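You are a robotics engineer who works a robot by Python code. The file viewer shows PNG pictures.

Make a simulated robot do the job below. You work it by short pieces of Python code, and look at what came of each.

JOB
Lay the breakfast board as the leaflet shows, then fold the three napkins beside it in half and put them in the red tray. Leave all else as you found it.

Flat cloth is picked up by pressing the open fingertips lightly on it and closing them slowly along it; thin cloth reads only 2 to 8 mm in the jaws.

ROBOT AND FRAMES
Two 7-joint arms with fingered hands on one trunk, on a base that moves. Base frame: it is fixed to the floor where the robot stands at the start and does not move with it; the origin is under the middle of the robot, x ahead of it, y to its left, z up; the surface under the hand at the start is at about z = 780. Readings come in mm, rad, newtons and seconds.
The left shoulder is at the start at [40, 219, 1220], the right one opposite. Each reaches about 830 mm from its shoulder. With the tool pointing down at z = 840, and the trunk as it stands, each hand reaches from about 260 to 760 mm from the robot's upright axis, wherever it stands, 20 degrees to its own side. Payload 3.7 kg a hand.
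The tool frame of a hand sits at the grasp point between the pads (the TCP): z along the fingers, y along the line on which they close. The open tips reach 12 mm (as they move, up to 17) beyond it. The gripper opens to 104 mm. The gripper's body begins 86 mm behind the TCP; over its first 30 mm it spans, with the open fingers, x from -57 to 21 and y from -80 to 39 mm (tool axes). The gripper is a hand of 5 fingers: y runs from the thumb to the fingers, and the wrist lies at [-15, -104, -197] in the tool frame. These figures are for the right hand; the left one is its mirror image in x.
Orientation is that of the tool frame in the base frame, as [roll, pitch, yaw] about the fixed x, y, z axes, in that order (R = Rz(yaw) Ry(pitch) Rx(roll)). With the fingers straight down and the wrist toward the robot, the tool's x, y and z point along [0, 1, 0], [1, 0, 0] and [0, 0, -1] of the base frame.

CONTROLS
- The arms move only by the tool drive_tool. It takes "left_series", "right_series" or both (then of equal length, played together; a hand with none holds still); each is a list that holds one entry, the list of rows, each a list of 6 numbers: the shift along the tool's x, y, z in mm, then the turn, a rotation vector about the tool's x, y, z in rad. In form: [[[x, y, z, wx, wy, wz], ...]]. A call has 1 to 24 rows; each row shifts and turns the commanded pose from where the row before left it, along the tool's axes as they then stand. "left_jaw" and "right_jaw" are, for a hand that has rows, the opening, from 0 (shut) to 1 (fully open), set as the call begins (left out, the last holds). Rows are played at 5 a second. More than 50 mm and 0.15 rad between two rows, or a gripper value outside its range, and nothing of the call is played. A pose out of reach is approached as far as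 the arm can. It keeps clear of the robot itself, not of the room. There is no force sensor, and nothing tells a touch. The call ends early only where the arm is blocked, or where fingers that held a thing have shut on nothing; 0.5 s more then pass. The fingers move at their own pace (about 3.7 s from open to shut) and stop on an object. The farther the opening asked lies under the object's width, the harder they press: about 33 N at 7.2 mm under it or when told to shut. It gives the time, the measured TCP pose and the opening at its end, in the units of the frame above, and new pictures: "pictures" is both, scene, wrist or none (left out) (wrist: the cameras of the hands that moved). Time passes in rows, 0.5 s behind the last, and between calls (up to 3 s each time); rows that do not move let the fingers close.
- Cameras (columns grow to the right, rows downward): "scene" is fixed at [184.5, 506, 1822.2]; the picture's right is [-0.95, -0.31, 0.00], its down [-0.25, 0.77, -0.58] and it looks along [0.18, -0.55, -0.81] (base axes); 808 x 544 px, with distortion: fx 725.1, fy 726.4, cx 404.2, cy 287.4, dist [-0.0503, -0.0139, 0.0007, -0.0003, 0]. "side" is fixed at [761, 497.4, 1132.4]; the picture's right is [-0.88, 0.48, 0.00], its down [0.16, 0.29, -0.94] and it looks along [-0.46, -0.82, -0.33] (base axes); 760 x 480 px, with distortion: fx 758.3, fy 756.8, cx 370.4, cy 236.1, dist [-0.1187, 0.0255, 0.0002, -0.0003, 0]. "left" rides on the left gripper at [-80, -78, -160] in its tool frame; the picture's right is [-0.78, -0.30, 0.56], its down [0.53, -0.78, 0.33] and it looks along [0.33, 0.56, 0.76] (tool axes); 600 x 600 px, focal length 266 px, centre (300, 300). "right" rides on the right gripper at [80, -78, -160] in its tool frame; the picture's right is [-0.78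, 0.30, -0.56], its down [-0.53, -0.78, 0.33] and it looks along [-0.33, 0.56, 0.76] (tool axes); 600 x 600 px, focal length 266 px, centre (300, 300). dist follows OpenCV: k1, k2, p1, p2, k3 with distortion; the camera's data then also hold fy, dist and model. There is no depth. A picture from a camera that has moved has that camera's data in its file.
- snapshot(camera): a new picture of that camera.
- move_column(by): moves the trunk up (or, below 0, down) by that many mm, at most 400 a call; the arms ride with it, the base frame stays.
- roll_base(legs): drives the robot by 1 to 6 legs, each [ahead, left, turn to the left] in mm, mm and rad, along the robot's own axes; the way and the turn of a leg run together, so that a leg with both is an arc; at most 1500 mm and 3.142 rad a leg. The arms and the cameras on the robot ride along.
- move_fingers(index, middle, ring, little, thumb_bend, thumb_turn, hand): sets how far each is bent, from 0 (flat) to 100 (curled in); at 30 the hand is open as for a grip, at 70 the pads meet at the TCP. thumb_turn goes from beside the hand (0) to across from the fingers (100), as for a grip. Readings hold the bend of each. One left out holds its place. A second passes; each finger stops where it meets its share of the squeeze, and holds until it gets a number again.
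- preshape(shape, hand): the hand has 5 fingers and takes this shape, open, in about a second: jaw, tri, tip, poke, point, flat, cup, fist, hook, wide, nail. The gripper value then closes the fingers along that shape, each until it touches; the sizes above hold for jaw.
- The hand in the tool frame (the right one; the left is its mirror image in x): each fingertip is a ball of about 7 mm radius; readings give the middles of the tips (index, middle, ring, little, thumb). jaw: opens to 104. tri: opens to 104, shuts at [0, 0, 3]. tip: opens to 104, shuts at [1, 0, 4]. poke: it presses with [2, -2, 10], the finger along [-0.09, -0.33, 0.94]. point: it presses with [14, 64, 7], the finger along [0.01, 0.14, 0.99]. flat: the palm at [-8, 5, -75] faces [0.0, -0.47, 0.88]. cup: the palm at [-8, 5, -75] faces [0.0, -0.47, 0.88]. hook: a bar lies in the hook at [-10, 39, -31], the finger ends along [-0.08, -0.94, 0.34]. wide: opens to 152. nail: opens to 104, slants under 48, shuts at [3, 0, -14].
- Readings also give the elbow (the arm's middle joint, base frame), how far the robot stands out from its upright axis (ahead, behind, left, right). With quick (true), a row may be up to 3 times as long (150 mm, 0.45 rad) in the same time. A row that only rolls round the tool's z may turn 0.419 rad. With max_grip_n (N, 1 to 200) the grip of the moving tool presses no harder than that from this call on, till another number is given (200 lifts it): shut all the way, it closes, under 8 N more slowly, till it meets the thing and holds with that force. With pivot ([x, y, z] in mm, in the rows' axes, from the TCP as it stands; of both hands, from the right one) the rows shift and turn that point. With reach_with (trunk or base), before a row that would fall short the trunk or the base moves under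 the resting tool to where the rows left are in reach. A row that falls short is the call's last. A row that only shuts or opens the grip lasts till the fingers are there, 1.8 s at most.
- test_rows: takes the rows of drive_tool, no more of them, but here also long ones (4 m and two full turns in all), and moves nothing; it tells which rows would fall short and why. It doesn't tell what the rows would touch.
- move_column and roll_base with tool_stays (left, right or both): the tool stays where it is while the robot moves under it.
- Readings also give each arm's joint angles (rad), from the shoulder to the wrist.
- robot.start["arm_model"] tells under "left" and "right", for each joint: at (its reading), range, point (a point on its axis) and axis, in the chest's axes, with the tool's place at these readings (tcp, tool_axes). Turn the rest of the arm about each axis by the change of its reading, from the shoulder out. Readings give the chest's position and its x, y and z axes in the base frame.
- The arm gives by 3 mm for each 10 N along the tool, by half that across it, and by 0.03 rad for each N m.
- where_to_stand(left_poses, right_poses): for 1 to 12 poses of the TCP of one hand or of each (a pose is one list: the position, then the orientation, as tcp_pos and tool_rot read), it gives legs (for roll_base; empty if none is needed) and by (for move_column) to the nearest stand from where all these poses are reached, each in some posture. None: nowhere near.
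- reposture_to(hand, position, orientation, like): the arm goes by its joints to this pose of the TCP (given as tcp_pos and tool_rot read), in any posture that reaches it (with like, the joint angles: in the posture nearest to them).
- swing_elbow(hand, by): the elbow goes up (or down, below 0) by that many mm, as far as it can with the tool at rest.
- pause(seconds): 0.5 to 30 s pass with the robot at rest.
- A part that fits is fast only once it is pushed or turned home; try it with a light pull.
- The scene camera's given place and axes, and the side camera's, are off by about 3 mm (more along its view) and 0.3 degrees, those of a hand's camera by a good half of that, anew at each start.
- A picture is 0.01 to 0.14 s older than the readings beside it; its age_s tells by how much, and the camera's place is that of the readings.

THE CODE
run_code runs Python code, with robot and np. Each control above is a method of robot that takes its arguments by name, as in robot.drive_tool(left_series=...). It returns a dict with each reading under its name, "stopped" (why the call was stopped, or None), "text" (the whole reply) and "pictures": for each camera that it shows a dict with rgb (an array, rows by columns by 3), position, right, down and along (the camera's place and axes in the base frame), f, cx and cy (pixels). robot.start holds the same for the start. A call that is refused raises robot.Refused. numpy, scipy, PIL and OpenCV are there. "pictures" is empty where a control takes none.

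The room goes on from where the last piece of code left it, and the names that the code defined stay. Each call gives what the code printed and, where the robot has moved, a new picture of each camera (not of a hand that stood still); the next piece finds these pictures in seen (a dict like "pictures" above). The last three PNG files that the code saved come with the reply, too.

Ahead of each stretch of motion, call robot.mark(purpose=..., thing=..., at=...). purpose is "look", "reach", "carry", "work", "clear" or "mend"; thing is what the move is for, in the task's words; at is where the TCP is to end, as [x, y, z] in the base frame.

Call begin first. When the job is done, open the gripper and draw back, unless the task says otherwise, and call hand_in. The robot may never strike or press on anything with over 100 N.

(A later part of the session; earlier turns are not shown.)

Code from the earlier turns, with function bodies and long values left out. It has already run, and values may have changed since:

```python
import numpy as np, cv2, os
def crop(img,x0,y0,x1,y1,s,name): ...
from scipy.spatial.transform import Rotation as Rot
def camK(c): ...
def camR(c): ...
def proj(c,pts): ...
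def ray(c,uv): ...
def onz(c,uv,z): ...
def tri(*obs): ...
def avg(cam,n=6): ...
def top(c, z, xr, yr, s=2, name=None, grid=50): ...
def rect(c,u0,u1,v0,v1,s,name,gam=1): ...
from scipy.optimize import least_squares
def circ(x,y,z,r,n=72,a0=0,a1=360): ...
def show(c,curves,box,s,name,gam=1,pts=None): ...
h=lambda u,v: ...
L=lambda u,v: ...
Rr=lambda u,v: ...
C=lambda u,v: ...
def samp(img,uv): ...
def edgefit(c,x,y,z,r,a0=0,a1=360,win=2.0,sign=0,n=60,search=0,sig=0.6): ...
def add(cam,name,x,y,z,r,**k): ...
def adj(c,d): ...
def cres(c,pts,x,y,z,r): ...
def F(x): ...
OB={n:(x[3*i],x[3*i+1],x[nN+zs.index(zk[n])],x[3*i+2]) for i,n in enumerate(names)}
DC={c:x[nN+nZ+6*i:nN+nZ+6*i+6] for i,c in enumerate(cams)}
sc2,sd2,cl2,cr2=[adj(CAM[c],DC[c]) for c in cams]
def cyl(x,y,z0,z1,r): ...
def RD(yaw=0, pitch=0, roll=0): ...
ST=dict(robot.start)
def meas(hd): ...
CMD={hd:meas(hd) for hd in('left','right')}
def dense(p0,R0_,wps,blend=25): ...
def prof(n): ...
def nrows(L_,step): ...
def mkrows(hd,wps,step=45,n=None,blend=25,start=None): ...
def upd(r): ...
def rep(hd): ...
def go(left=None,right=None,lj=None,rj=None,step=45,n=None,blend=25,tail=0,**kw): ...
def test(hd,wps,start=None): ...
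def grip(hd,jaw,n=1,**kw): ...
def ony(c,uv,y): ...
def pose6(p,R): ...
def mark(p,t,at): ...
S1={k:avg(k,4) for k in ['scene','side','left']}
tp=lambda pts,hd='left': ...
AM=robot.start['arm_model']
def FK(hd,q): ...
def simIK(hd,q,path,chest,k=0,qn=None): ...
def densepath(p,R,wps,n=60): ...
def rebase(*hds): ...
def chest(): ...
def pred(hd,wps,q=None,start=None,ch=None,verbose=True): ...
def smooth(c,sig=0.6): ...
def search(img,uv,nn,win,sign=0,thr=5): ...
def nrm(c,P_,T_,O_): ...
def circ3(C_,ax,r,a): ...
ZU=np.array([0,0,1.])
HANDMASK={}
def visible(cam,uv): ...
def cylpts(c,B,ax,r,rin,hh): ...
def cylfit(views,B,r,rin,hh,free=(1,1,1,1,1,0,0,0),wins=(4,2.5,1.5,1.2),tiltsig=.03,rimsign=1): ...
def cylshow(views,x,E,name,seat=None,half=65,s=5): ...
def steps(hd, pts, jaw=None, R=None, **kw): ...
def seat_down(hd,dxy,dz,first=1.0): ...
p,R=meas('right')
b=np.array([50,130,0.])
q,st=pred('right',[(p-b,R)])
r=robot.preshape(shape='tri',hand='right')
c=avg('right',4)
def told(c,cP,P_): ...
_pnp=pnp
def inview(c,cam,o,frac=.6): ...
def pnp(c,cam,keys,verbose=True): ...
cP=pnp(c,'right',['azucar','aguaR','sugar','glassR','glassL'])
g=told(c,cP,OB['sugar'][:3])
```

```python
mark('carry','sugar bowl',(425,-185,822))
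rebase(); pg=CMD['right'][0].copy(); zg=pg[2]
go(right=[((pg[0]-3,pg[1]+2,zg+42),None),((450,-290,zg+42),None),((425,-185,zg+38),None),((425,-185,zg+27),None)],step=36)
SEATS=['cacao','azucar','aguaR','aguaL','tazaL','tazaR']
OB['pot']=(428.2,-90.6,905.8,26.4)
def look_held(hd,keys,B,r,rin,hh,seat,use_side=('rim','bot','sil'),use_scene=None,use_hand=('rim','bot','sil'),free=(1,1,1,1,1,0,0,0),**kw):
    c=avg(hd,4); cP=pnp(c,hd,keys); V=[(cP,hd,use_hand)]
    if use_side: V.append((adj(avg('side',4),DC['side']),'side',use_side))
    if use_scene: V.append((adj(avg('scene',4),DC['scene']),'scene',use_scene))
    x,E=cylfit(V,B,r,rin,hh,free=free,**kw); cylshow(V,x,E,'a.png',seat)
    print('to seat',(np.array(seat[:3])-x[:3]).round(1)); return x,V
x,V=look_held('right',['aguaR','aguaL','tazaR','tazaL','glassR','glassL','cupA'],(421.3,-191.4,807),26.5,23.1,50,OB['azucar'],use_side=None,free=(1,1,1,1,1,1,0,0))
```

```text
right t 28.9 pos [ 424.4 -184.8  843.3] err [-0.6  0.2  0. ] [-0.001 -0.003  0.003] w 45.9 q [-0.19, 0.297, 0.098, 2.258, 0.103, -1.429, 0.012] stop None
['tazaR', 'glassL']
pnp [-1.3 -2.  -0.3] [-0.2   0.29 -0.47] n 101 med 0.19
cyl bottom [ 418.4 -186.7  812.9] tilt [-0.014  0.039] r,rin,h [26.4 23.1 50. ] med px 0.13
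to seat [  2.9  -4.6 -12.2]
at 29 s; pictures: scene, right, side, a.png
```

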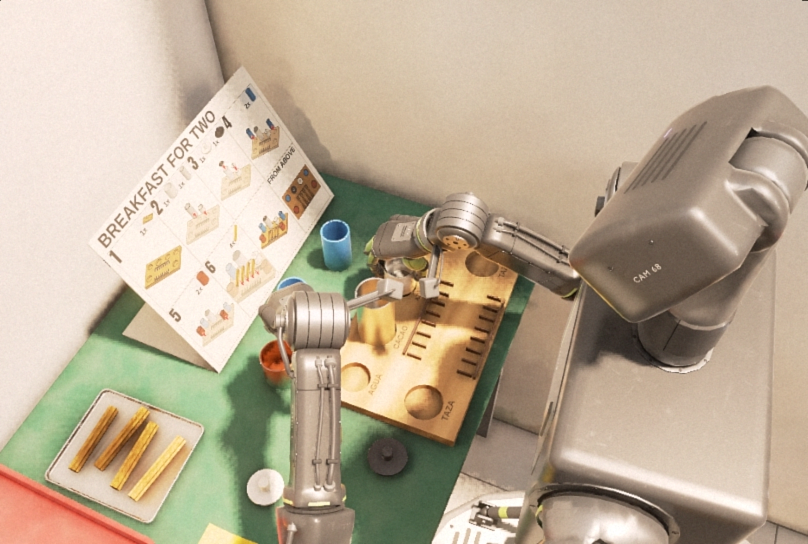

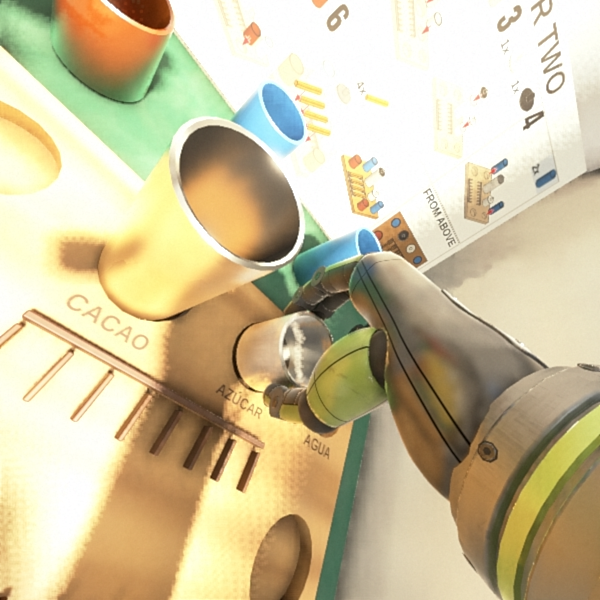

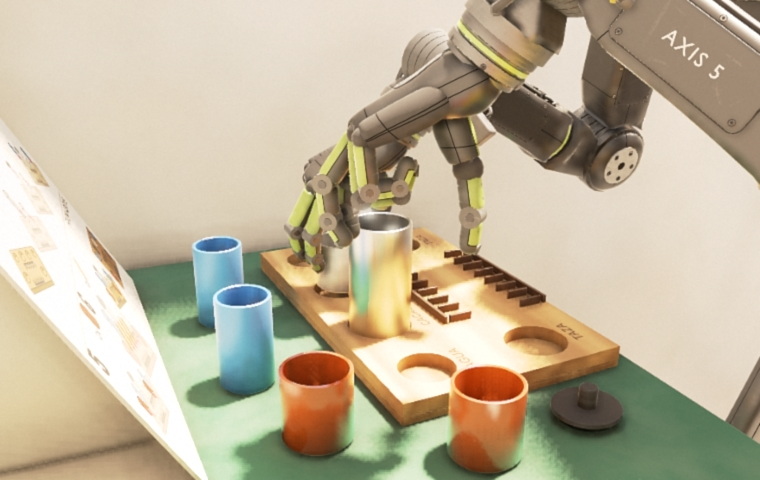

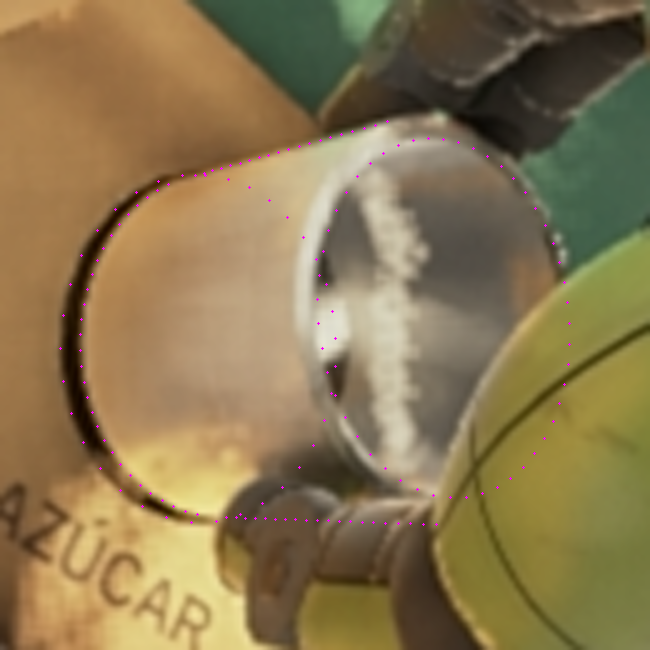

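```python
def occl(c,P_,cyls):
    # True where the sight line to P_ passes through a listed cylinder (x,y,z0,z1,r)
    ts=np.linspace(0.01,.9,200)[:,None,None]; Q=P_[None]+(c['position']-P_)[None]*ts; m=np.zeros(len(P_),bool)
    for x_,y_,z0,z1,r_ in cyls:
        m|=((np.hypot(Q[...,0]-x_,Q[...,1]-y_)<r_)&(Q[...,2]>z0)&(Q[...,2]<z1)).any(0)
    return m
def pnp2(c,cam,keys,cyls=(),d0=None,wins=(5,3,2,1.2),lines=(),name=None):
    img=smooth(c); a=np.linspace(0,2*np.pi,72,endpoint=False)
    G=[circ3(np.array(OB[k][:3]),ZU,OB[k][3],a) for k in keys]
    sg=np.concatenate([np.full(72,0 if k in SEATS else 1) for k in keys])
    for A,B,O in lines:
        A,B=np.array(A),np.array(B); n=int(np.linalg.norm(B-A)/4); G.append((A+np.linspace(.03,.97,n)[:,None]*(B-A),np.tile((B-A)/np.linalg.norm(B-A),(n,1)),np.tile(O,(n,1)))); sg=np.r_[sg,np.zeros(n)]
    P_,T_,O_=[np.vstack([g[k] for g in G]) for k in range(3)]
    d=np.zeros(6) if d0 is None else d0
    for win in wins:
        c2=adj(c,d); uv,nn=nrm(c2,P_,T_,O_); e,ok=search(img,uv,nn,win); e1,ok1=search(img,uv,nn,win,sign=1)
        e=np.where(sg[:,None]>0,e1,e); ok=np.where(sg>0,ok1,ok); ok&=visible(cam,uv)&((sg>0)|~occl(c2,P_,cyls))
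        so=least_squares(lambda d:np.r_[((proj(adj(c,d),P_[ok])-e[ok])*nn[ok]).sum(1)/(.35*win),d/np.array([4,4,3,.006,.006,.006])],d,loss='cauchy',x_scale=[1,1,1,.003,.003,.003]); d=so.x
    print('pnp2',d[:3].round(1),np.degrees(d[3:]).round(2),'n',ok.sum(),'med',np.median(abs(so.fun[:-6])*.35*win).round(2))
    if name: show(adj(c,d),[P_[ok]],(0,0,600,600),1.8,name)
    return adj(c,d),d
def dof(c,cP): return np.r_[cP['position']-c['position'],Rot.from_matrix(camR(cP).T@camR(c)).as_rotvec()]
c=avg('right',4)
CY={'pot':(428,-91,786,906,30.5)}
cP,d=pnp2(c,'right',['tazaR','glassL','azucar','cacao','aguaL','cupA','pot'],cyls=[CY['pot'],(421,-190,808,858,27)],d0=dof(c,V[0][0]),name='b.png')
s=adj(avg('side',4),DC['side'])
HANDMASK['side']=np.array([(345,150),(420,150),(420,340),(345,340),(346,246),(323,246),(320,272),(280,250),(280,150)],np.float32)
V=[(cP,'right',('rim','bot','sil')),(s,'side',('bot','sil'))]
x,E=cylfit(V,(420,-189,809),26.5,23.1,50,free=(1,1,1,1,1,1,0,0),tiltsig=.02); cylshow(V,x,E,'a.png',OB['azucar'],half=45); print(np.array(OB['azucar'][:3])-x[:3])
```

```text
pnp2 [-1.1 -2.1 -0.2] [-0.18  0.34 -0.48] n 269 med 0.22
cyl bottom [ 420.5 -189.6  807.2] tilt [-0.    0.03] r,rin,h [26.7 23.1 50. ] med px 0.17
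[ 0.75593705 -1.79434201 -6.55456796]
at 29 s; pictures: b.png, a.png
```

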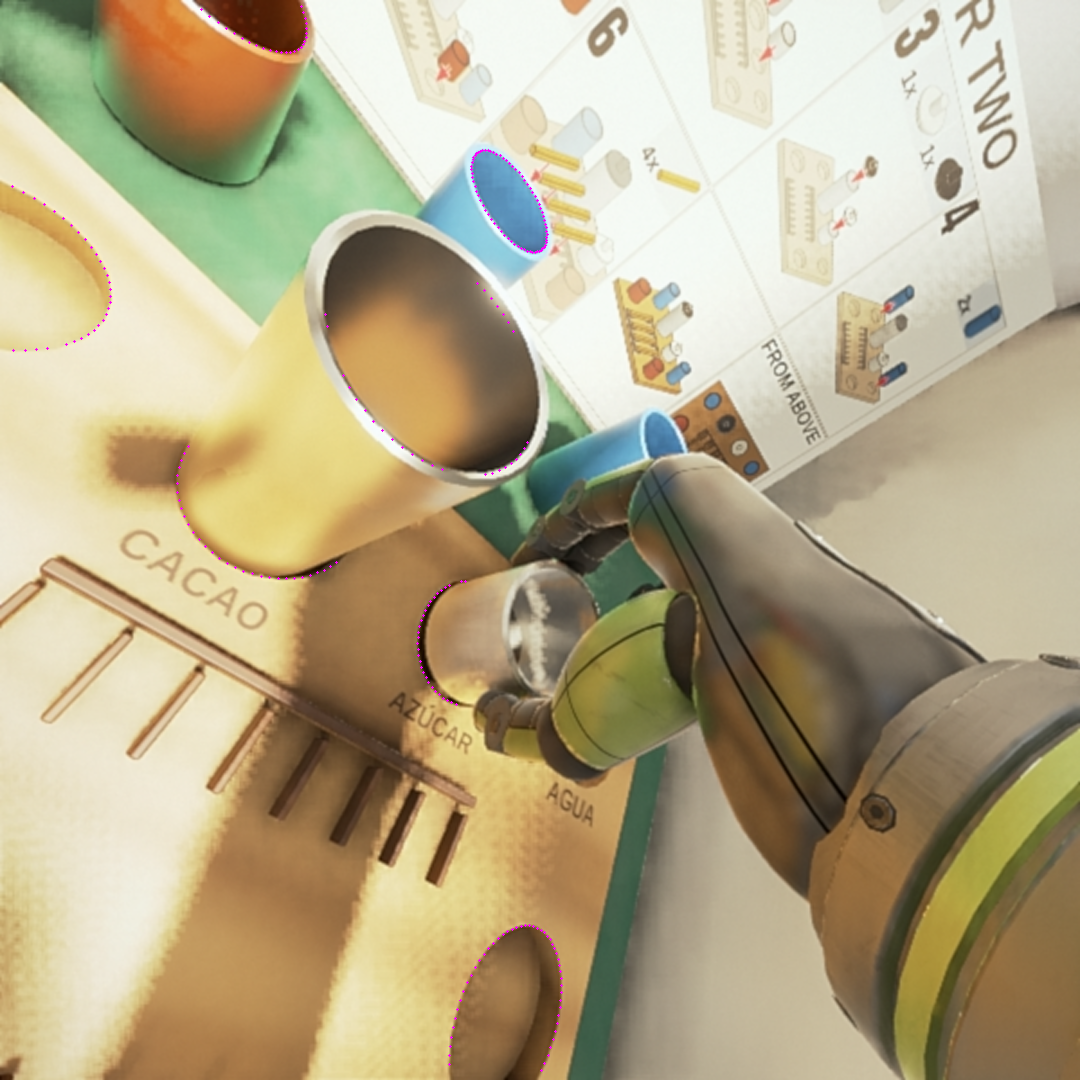

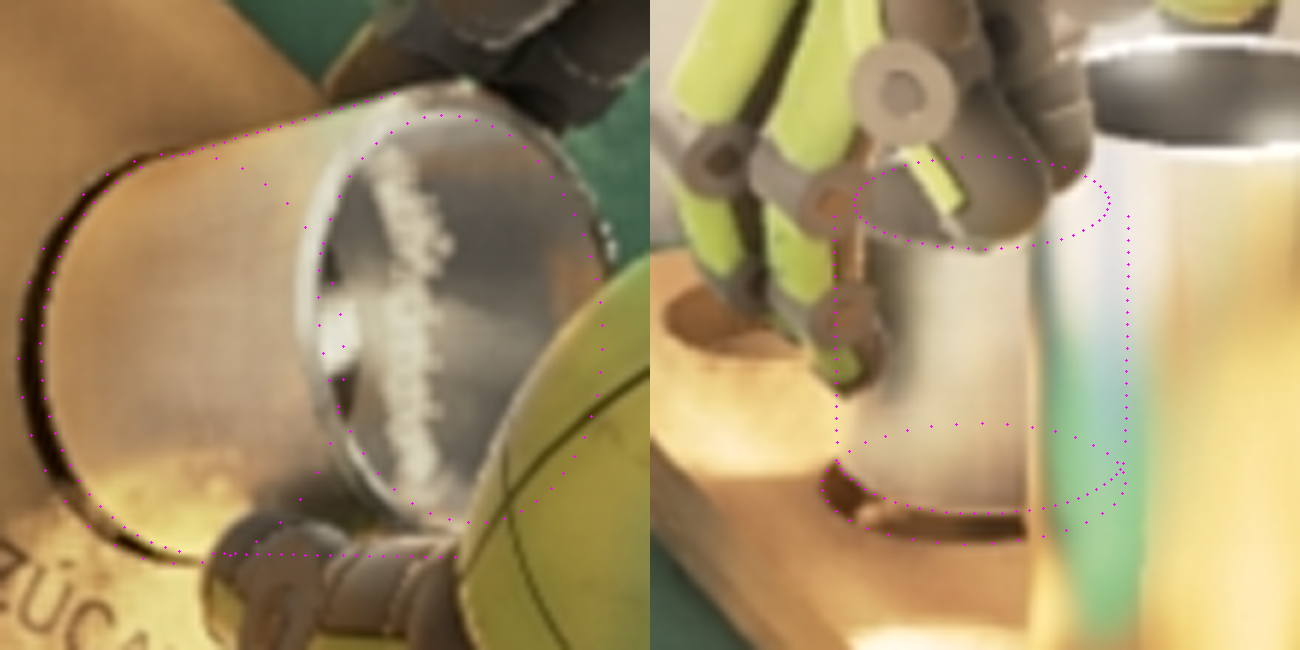

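```python
seat_down('right',(0.8,-1.8),21.0)
c=avg('right',3)
cP,d=pnp2(c,'right',['tazaR','glassL','azucar','cacao','aguaL','cupA'],cyls=[CY['pot'],(421,-191,786,837,27)],d0=d)
V=[(cP,'right',('rim','sil'))]
x,E=cylfit(V,(421.3,-191.4,786.5),26.6,23.1,50,tiltsig=.02); cylshow(V,x,E,'a.png',OB['azucar'],half=45)
```

```text
right t 30.5 pos [ 425.4 -187.1  825. ] err [ 0.2 -0.5  2.7] [ 0.    -0.004 -0.   ] w 45.9 q [-0.215, 0.29, 0.096, 2.21, 0.094, -1.353, 0.01] stop None
pnp2 [-1.  -2.4 -0.3] [-0.13  0.41 -0.45] n 197 med 0.2
cyl bottom [ 424.3 -193.6  784.2] tilt [0.005 0.001] r,rin,h [26.6 23.1 50. ] med px 0.16
at 31 s; pictures: scene, right, side, a.png
```

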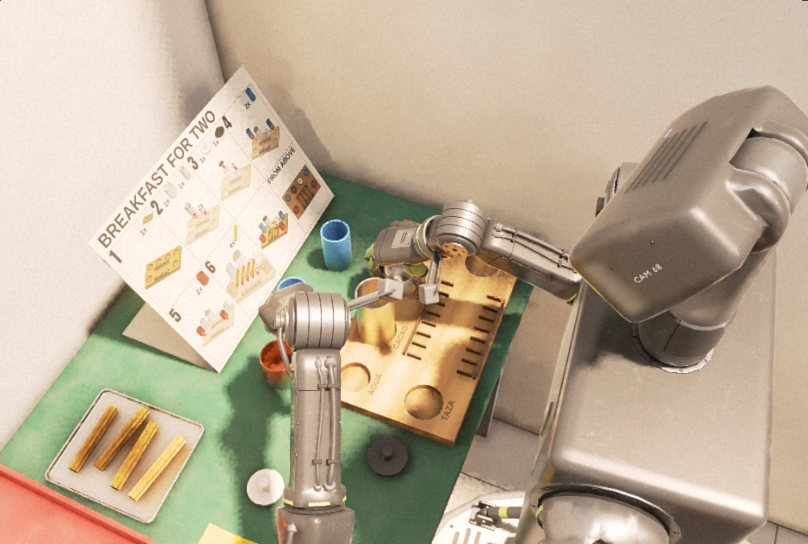

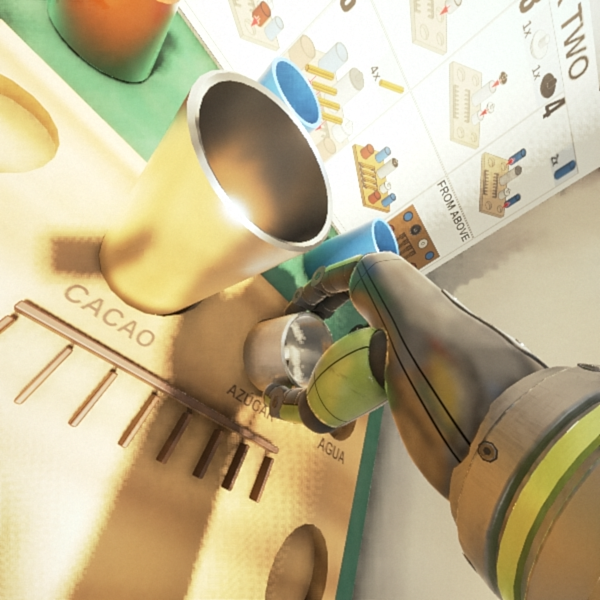

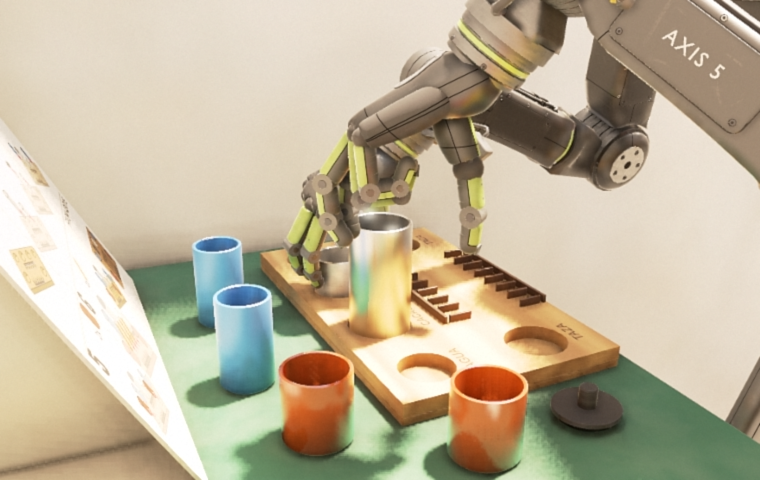

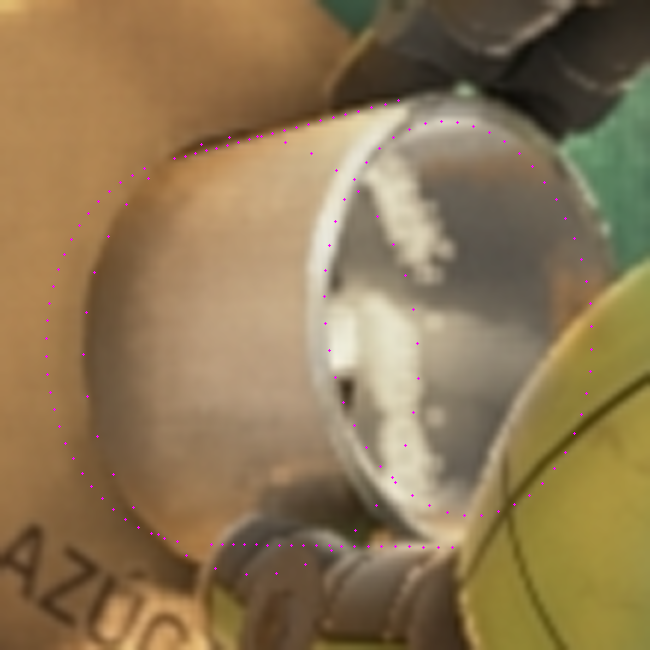

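```python
mark('clear','sugar bowl',(425,-190,875))
grip('right',0.70)
rebase()
pr=CMD['right'][0]
WR=[(pr+[0,-3,45],None),((380,-250,890),RD(0,0,-6)),((290,-295,890),RD(0))]
WL=[((497,205,900),RD(-25)),((499,208,842),RD(-20))]
pred('right',WR); pred('left',WL)
go(right=WR,step=40)
mark('reach','white lid',(499,208,803))
go(left=WL,lj=0.38,step=40)
S4={k:avg(k,4) for k in['left','scene','side']}
crop(S4['left']['rgb'],240,250,440,450,5,'a.png')
crop(S4['side']['rgb'],530,365,650,450,8,'b.png')
print(ST['left_fingertips'])
```

```text
right t 32.0 pos [ 425.3 -187.2  822.6] err [ 0.1 -0.6  0.3] [ 0.002  0.    -0.   ] w 72.5 q [-0.218, 0.29, 0.094, 2.204, 0.094, -1.349, 0.01] stop None
[ 425. -190.  868.] q [-0.15  0.32  0.12  2.29  0.15 -1.51  0.01] elb [  66. -194.  920.] ey -194.0 -183.0 ez 919.0 margin j4 0.22 res 0.0
[ 380. -250.  890.] q [-0.3   0.41  0.48  2.34  0.53 -1.51 -0.09] elb [  23. -225.  939.] ey -225.0 -194.0 ez 920.0 margin j4 0.17 res 0.0
[ 290. -295.  890.] q [-0.58  0.33  0.89  2.35  0.94 -1.43 -0.3 ] elb [ -62. -208.  966.] ey -225.0 -208.0 ez 939.0 margin j4 0.15 res 0.0
[497. 205. 900.] q [ 0.55  0.49 -0.77  2.05  0.47 -1.46  0.51] elb [252. 483. 982.] ey 358.0 483.0 ez 982.0 margin j4 0.46 res 0.0
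[499. 208. 842.] q [ 0.45  0.47 -0.81  1.95  0.33 -1.33  0.57] elb [227. 478. 965.] ey 478.0 483.0 ez 965.0 margin j4 0.46 res 0.0
right t 34.6 pos [ 289.6 -294.4  889.3] err [-0.4  0.6 -0.7] [-0.005 -0.002 -0.002] w 72.5 q [-0.592, 0.326, 0.888, 2.36, 0.934, -1.422, -0.298] stop None
left t 37.4 pos [499.  207.3 842. ] err [ 0.  -0.7  0. ] [0.002 0.001 0.   ] w 38.5 q [0.443, 0.461, -0.799, 1.953, 0.321, -1.342, 0.564] stop None
[[-8.5, 27.3, 4.8], [9.0, 27.0, 3.3], [25.5, -7.5, -55.0], [36.1, -7.8, -61.7], [0.4, -28.1, 3.2]]
at 37 s; pictures: scene, right, left, side, a.png, b.png
```

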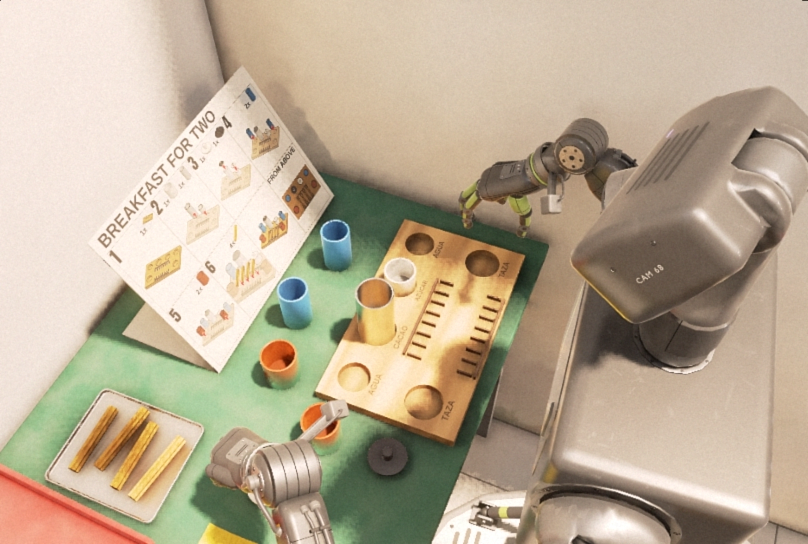

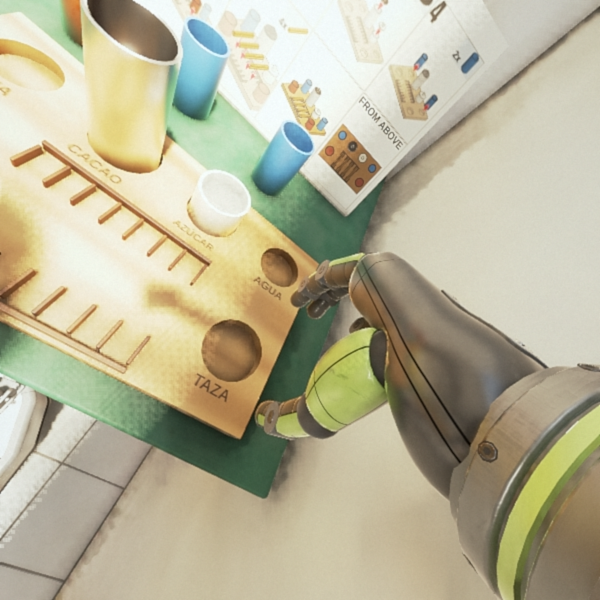

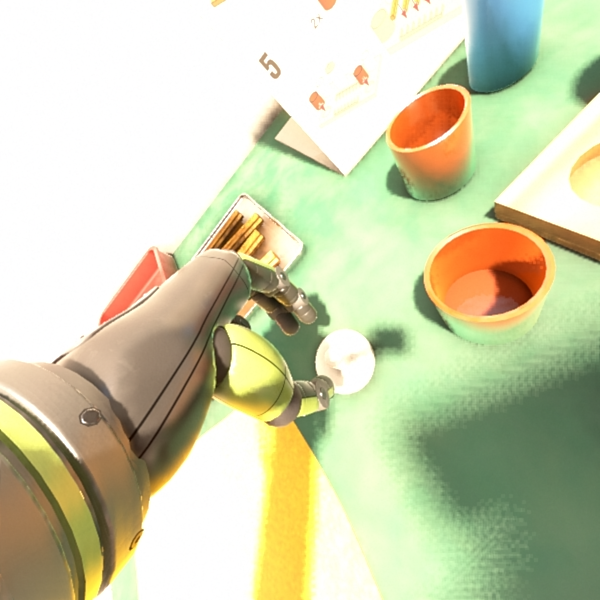

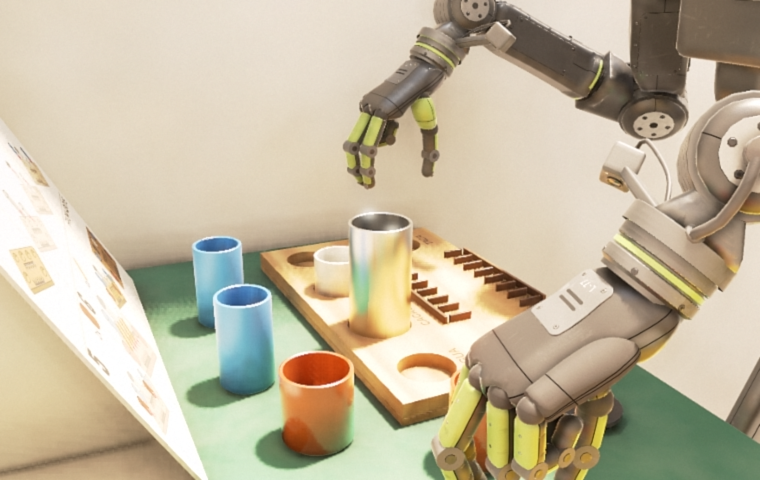

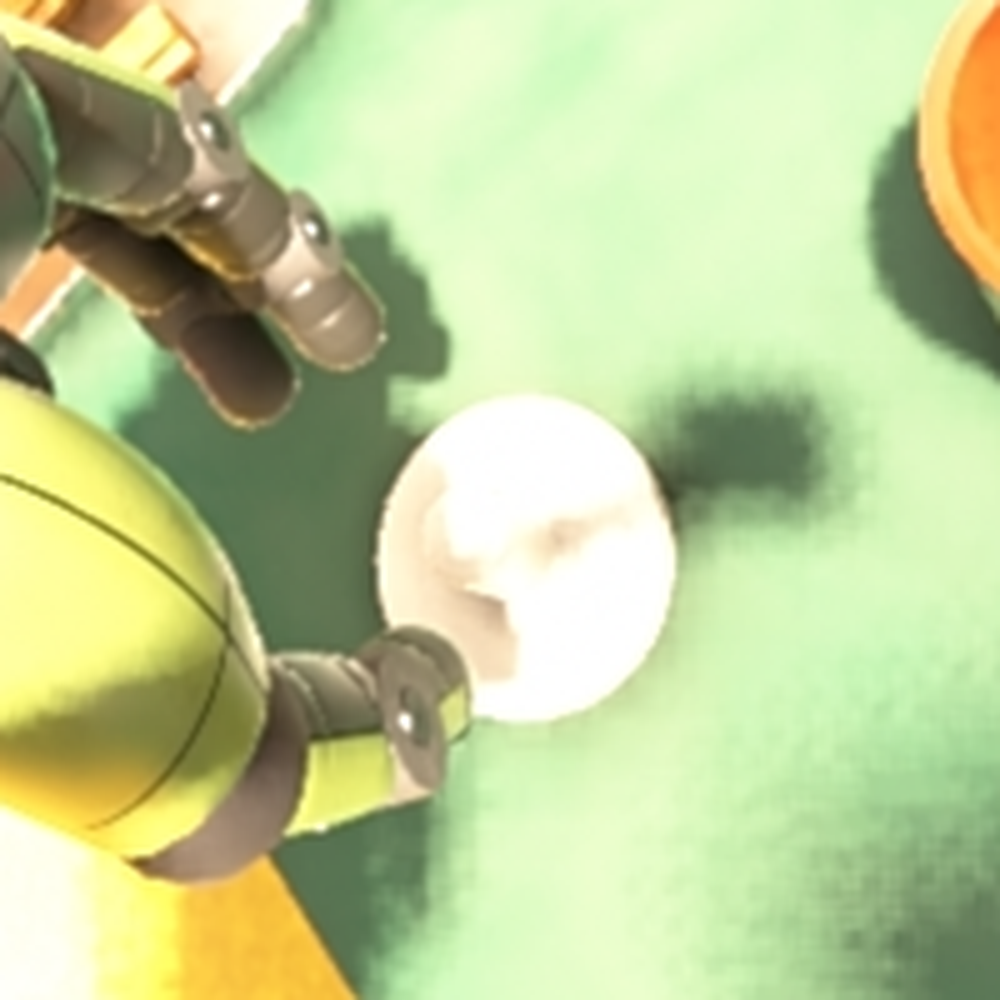

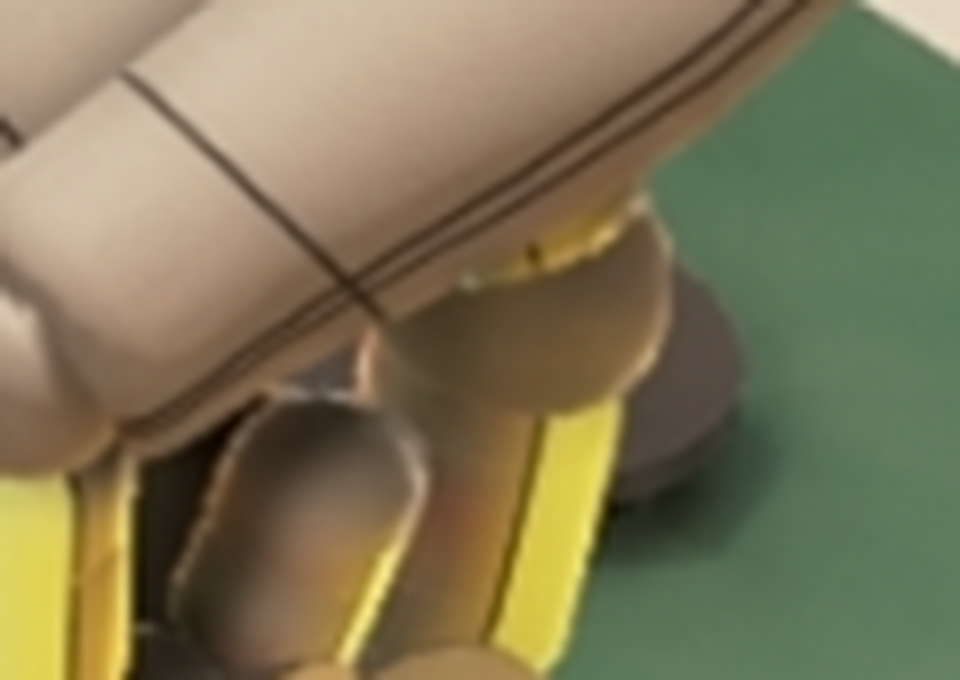

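```python
HANDMASK.pop('side',None)
c=S4['left']; cP,dL=pnp2(c,'left',['cupA','cupB','aguaL'],d0=np.array([-1,3,-1,.011,-.005,.001]),wins=(8,5,3,2,1.2))
s1=adj(S1['scene'],DC['scene'])
for z in(788,791,794,797):
    print(z,'white',edgefit(cP,497,212,z,27,search=5)[0],edgefit(s1,497,212,z,27,search=4)[0],'dark',edgefit(sd2,342,110,z,30,search=4)[0],edgefit(adj(S4['scene'],DC['scene']),342,110,z,30,search=4)[0])
cu=[circ(342.5,110.1,z,r) for z,r in[(809,7.5),(793,7.5),(793,30),(789,30),(781,25.5)]]
show(sd2,cu,(535,365,645,445),9,'a.png',gam=.7)
show(cP,[circ(497,212,z,r) for z,r in[(809,7.5),(793,7.5),(793,27)]],(300,315,390,405),9,'b.png',gam=4)
```

```text
pnp2 [-0.8  5.1 -2.2] [ 0.35 -0.36 -0.12] n 166 med 0.19
788 white [497.4 209.5  27.9] [496.7 209.7  27.5] dark [338.8 107.4  29.8] [341.9 108.5  29.9]
791 white [495.9 208.9  27.5] [495.8 210.6  27.4] dark [342.5 110.8  29.6] [341.4 109.7  29.8]
794 white [494.6 208.2  27.1] [494.9 211.4  27.3] dark [346.2 114.2  29.3] [341.  110.8  29.8]
797 white [493.2 207.5  26.7] [494.  212.3  27.2] dark [348.1 105.   28.9] [340.5 112.   29.7]
at 37 s; pictures: a.png, b.png
```

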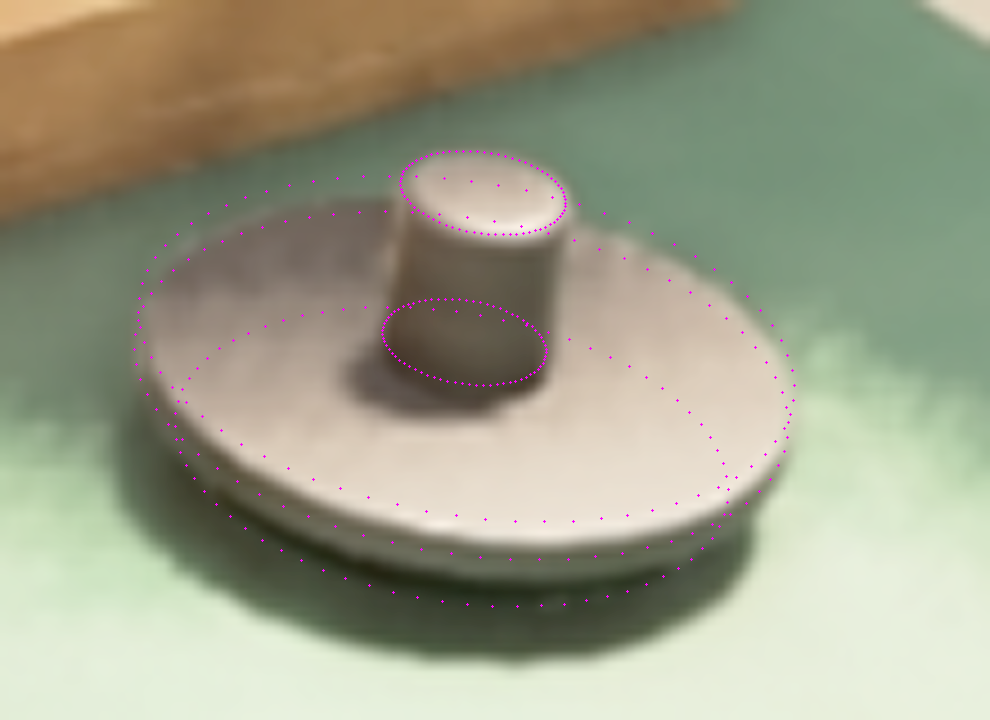

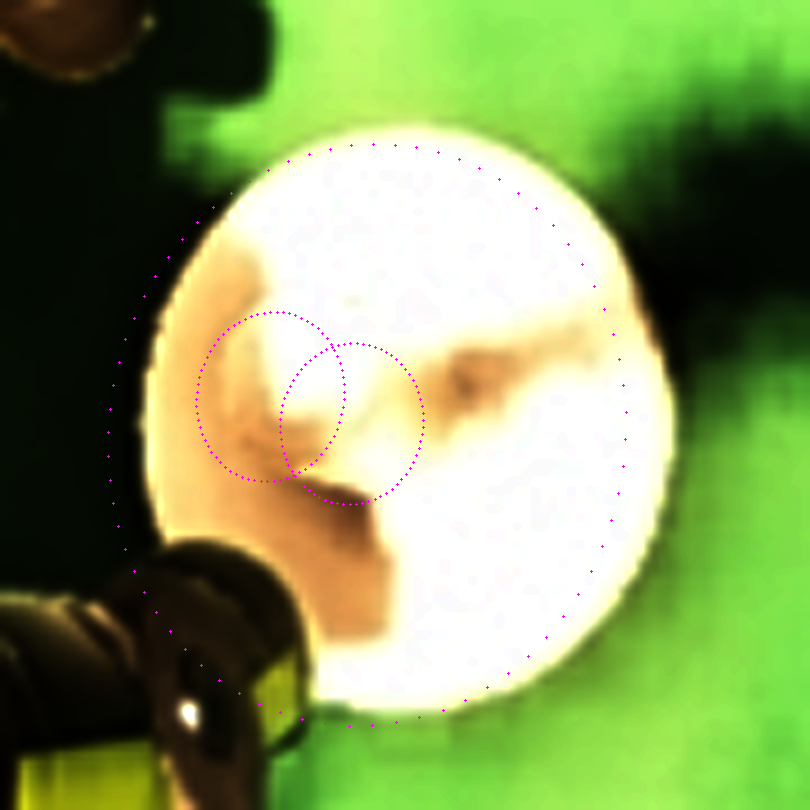

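```python
g=told(c,cP,[496.8,209.6,790.5]); print(g)
rebase()
go(left=[((g[0],g[1],826),None),((g[0],g[1],g[2]+12),None)],step=15,lj=0.28)
grip('left',0.0,max_grip_n=10); print(ST['left_fingertips'])
c=avg('left',3); crop(c['rgb'],260,290,390,420,7,'a.png')
zg=meas('left')[0][2]
pred('left',[((498,204,zg+75),RD(-22)),((470,100,zg+145),RD(-35)),((424,-170,zg+145),RD(-50)),((423,-197,zg+100),RD(-50)),((423,-197,zg+62),RD(-50))])
```

```text
[496.21097731 203.39258222 791.77549112]
left t 39.2 pos [496.5 204.1 804.2] err [0.3 0.7 0.4] [ 0.    -0.     0.002] w 28.7 q [0.391, 0.449, -0.826, 1.876, 0.264, -1.236, 0.565] stop None
left t 40.9 pos [496.6 204.1 804.2] err [0.4 0.7 0.4] [ 0.    -0.     0.002] w 9.9 q [0.391, 0.449, -0.826, 1.876, 0.264, -1.236, 0.565] stop None
[[-9.6, 7.4, 3.8], [8.9, 10.2, 4.2], [25.3, -7.2, -60.0], [35.9, -7.6, -65.9], [-1.1, -13.9, 2.0]]
[498. 204. 879.] q [ 0.5   0.46 -0.78  2.01  0.39 -1.43  0.54] elb [241. 476. 973.] ey 472.0 476.0 ez 955.0 margin j4 0.50 res 0.0
[470. 100. 949.] q [ 0.7   0.22 -0.88  2.02  0.46 -1.64  0.5 ] elb [299. 401. 988.] ey 401.0 476.0 ez 973.0 margin j6 0.37 res 0.0
[ 424. -170.  949.] q [ 0.9  -0.4  -1.16  1.27  0.4  -1.38  0.51] elb [ 317.  207. 1049.] ey 207.0 401.0 ez 988.0 margin j2 0.00 res 34.2
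[ 423. -197.  904.] q [ 1.09 -0.4  -1.48  1.07  0.63 -1.12  0.72] elb [ 341.  205. 1090.] ey 205.0 207.0 ez 1054.0 margin j2 0.00 res 50.2
[ 423. -197.  866.] q [ 1.06 -0.4  -1.58  1.    0.65 -1.02  0.76] elb [ 337.  205. 1082.] ey 205.0 205.0 ez 1082.0 margin j2 0.00 res 54.2
at 41 s; pictures: scene, left, side, a.png
```

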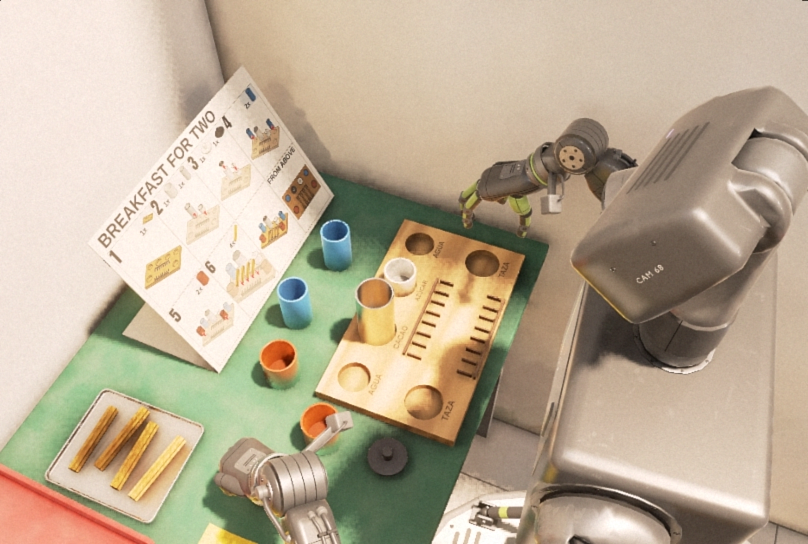

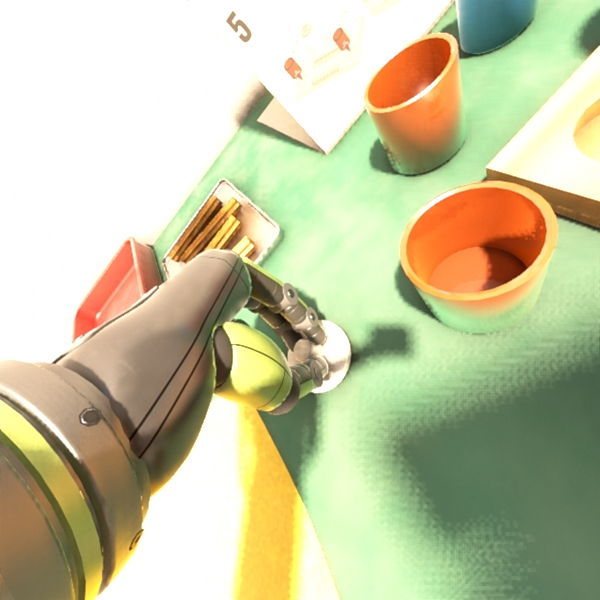

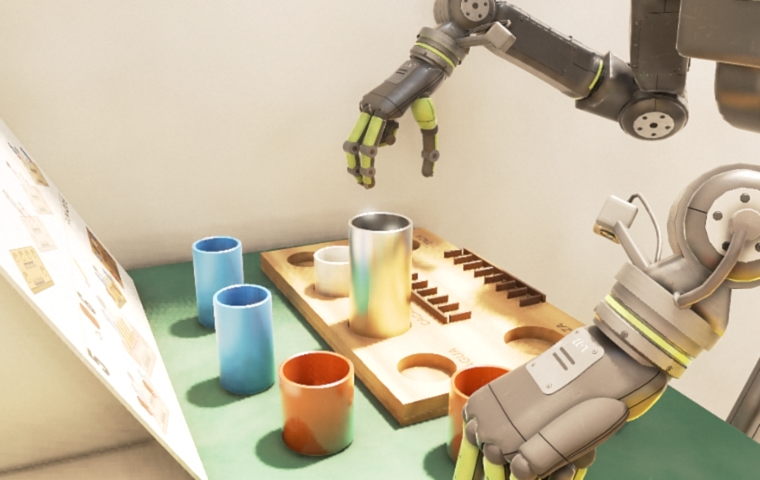

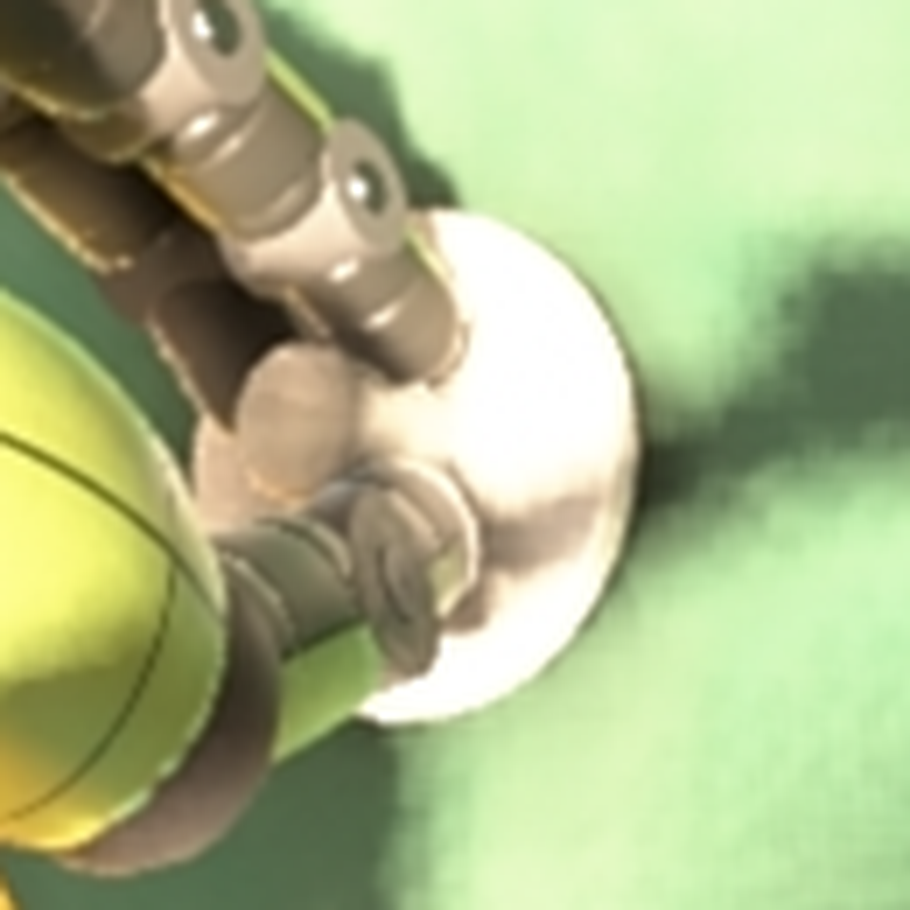

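```python
def simIK(hd,q,path,chest,k=0,qn=None):
    q=np.array(q,float); rng=np.array(AM[hd]['range'])+[.03,-.03]; out=[]
    for P_,R_ in path:
        for it in range(6):
            p,R,pts,ax=FK(hd,q)
            e=np.r_[(P_-chest-p)/1000,Rot.from_matrix(R_@R.T).as_rotvec()]
            J=np.r_[np.cross(ax,(p-pts)/1000).T,ax.T]
            dq=np.linalg.pinv(J,1e-3)@e
            bad=((q+dq<rng[:,0])|(q+dq>rng[:,1]))
            if bad.any():
                fix=np.where(bad,np.clip(q+dq,rng[:,0],rng[:,1])-q,0); J2=J.copy(); J2[:,bad]=0
                dq=fix+J2.T@np.linalg.solve(J2@J2.T+1e-5*np.eye(6),e-J@fix)
            dq*=min(1,.2/abs(dq).max()) if abs(dq).max()>0 else 1
            q=np.clip(q+dq,rng[:,0],rng[:,1])
        out.append((q.copy(),FK(hd,q)[2][3]+chest,np.linalg.norm(e[:3])*1000))
    return out
rebase()
for yw in(-50,-70):
    W=[((498,204,zg+75),RD(-22)),((470,100,zg+145),RD(-40)),((424,-170,zg+145),RD(yw)),((423,-197,zg+110),RD(yw)),((423,-197,zg+55),RD(yw))]
    pred('left',W); test('left',W)
print('churro place'); 
W=[((498,204,zg+75),RD(-22)),((400,100,zg+145),RD(-60)),((305,-203,900),RD(-94)),((305,-203,815),RD(-94))]
pred('left',W); test('left',W)
```

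```text
[498. 204. 879.] q [ 0.5   0.46 -0.78  2.01  0.39 -1.43  0.54] elb [241. 476. 973.] ey 472.0 476.0 ez 955.0 margin j4 0.50 res 0.0
[470. 100. 949.] q [ 0.71  0.24 -0.87  2.01  0.53 -1.59  0.43] elb [301. 408. 992.] ey 408.0 476.0 ez 973.0 margin j6 0.41 res 0.0
[ 424. -170.  949.] q [ 1.34 -0.37 -1.59  1.26  0.86 -1.12  0.88] elb [ 369.  214. 1153.] ey 214.0 408.0 ez 992.0 margin j2 0.03 res 0.7
[ 423. -197.  914.] q [ 1.37 -0.37 -1.76  1.14  0.95 -1.03  0.99] elb [ 370.  214. 1159.] ey 214.0 214.0 ez 1139.0 margin j2 0.03 res 59.0
[ 423. -197.  859.] q [ 1.19 -0.37 -1.76  1.06  0.8  -1.    0.93] elb [ 355.  214. 1110.] ey 214.0 214.0 ez 1110.0 margin j2 0.03 res 66.5
left hand would fall short: row 4, 5 (row 4: joint 2 at its end (1 is at the shoulder); short by 29.0 mm and 0.0 rad; no clear posture reaches the last pose from here; it does with the base -71.0 mm ahead and -71.0 to the left; it does with the tool turned by [-0.209, -0.175, 0.0] rad about the base axes; with reach_with the robot looks for a place from which the rows are in reach)
left fingertips at the last pose, as now bent (base frame): [[419.0, -208.0, 856.0], [434.0, -199.0, 856.0], [436.0, -175.0, 920.0], [444.0, -167.0, 926.0], [411.0, -187.0, 858.0]]
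[498. 204. 879.] q [ 0.5   0.46 -0.78  2.01  0.39 -1.43  0.54] elb [241. 476. 973.] ey 472.0 476.0 ez 955.0 margin j4 0.50 res 0.0
[470. 100. 949.] q [ 0.71  0.24 -0.87  2.01  0.53 -1.59  0.43] elb [301. 408. 992.] ey 408.0 476.0 ez 973.0 margin j6 0.41 res 0.0
[ 424. -170.  949.] q [ 1.07 -0.37 -1.27  1.21  0.81 -1.18  0.21] elb [ 344.  215. 1087.] ey 215.0 408.0 ez 992.0 margin j2 0.03 res 0.0
[ 423. -197.  914.] q [ 1.15 -0.37 -1.46  1.05  0.93 -1.02  0.31] elb [ 353.  214. 1105.] ey 214.0 215.0 ez 1087.0 margin j2 0.03 res 43.4
[ 423. -197.  859.] q [ 1.02 -0.37 -1.46  0.95  0.84 -0.96  0.24] elb [ 335.  214. 1071.] ey 214.0 214.0 ez 1071.0 margin j2 0.03 res 55.7
left hand would fall short: row 4, 5 (row 4: joint 2 at its end (1 is at the shoulder); short by 11.0 mm and 0.0 rad; no clear posture reaches the last pose from here; it does with the base -71.0 mm ahead and -71.0 to the left; it does with the tool turned by [-0.105, -0.244, 0.0] rad about the base axes; with reach_with the robot looks for a place from which the rows are in reach)
left fingertips at the last pose, as now bent (base frame): [[415.0, -206.0, 856.0], [432.0, -203.0, 856.0], [442.0, -182.0, 920.0], [452.0, -177.0, 926.0], [415.0, -184.0, 858.0]]
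churro place
[498. 204. 879.] q [ 0.5   0.46 -0.78  2.01  0.39 -1.43  0.54] elb [241. 476. 973.] ey 472.0 476.0 ez 955.0 margin j4 0.50 res 0.0
[400. 100. 949.] q [ 0.68  0.33 -0.91  2.18  0.74 -1.55  0.24] elb [289. 435. 990.] ey 435.0 476.0 ez 973.0 margin j4 0.34 res 0.0
[ 305. -203.  900.] q [ 1.1  -0.37 -1.59  1.26  1.09 -1.    0.09] elb [ 346.  214. 1089.] ey 214.0 435.0 ez 986.0 margin j2 0.03 res 46.5
[ 305. -203.  815.] q [ 0.88 -0.37 -1.61  1.08  0.98 -0.92 -0.08] elb [ 310.  214. 1035.] ey 214.0 214.0 ez 1035.0 margin j2 0.03 res 56.9
left hand would fall short: row 3, 4 (row 3: the arm would meet the robot's body; short by 20.0 mm and 0.035 rad; no clear posture reaches the last pose from here; it does with the base -71.0 mm ahead and -71.0 to the left; it does with the tool turned by [-0.192, -0.175, 0.0] rad about the base axes; with reach_with the robot looks for a place from which the rows are in reach)
left fingertips at the last pose, as now bent (base frame): [[294.0, -209.0, 812.0], [310.0, -213.0, 812.0], [329.0, -197.0, 876.0], [340.0, -197.0, 882.0], [303.0, -188.0, 814.0]]
at 41 s; pictures: scene, side
```

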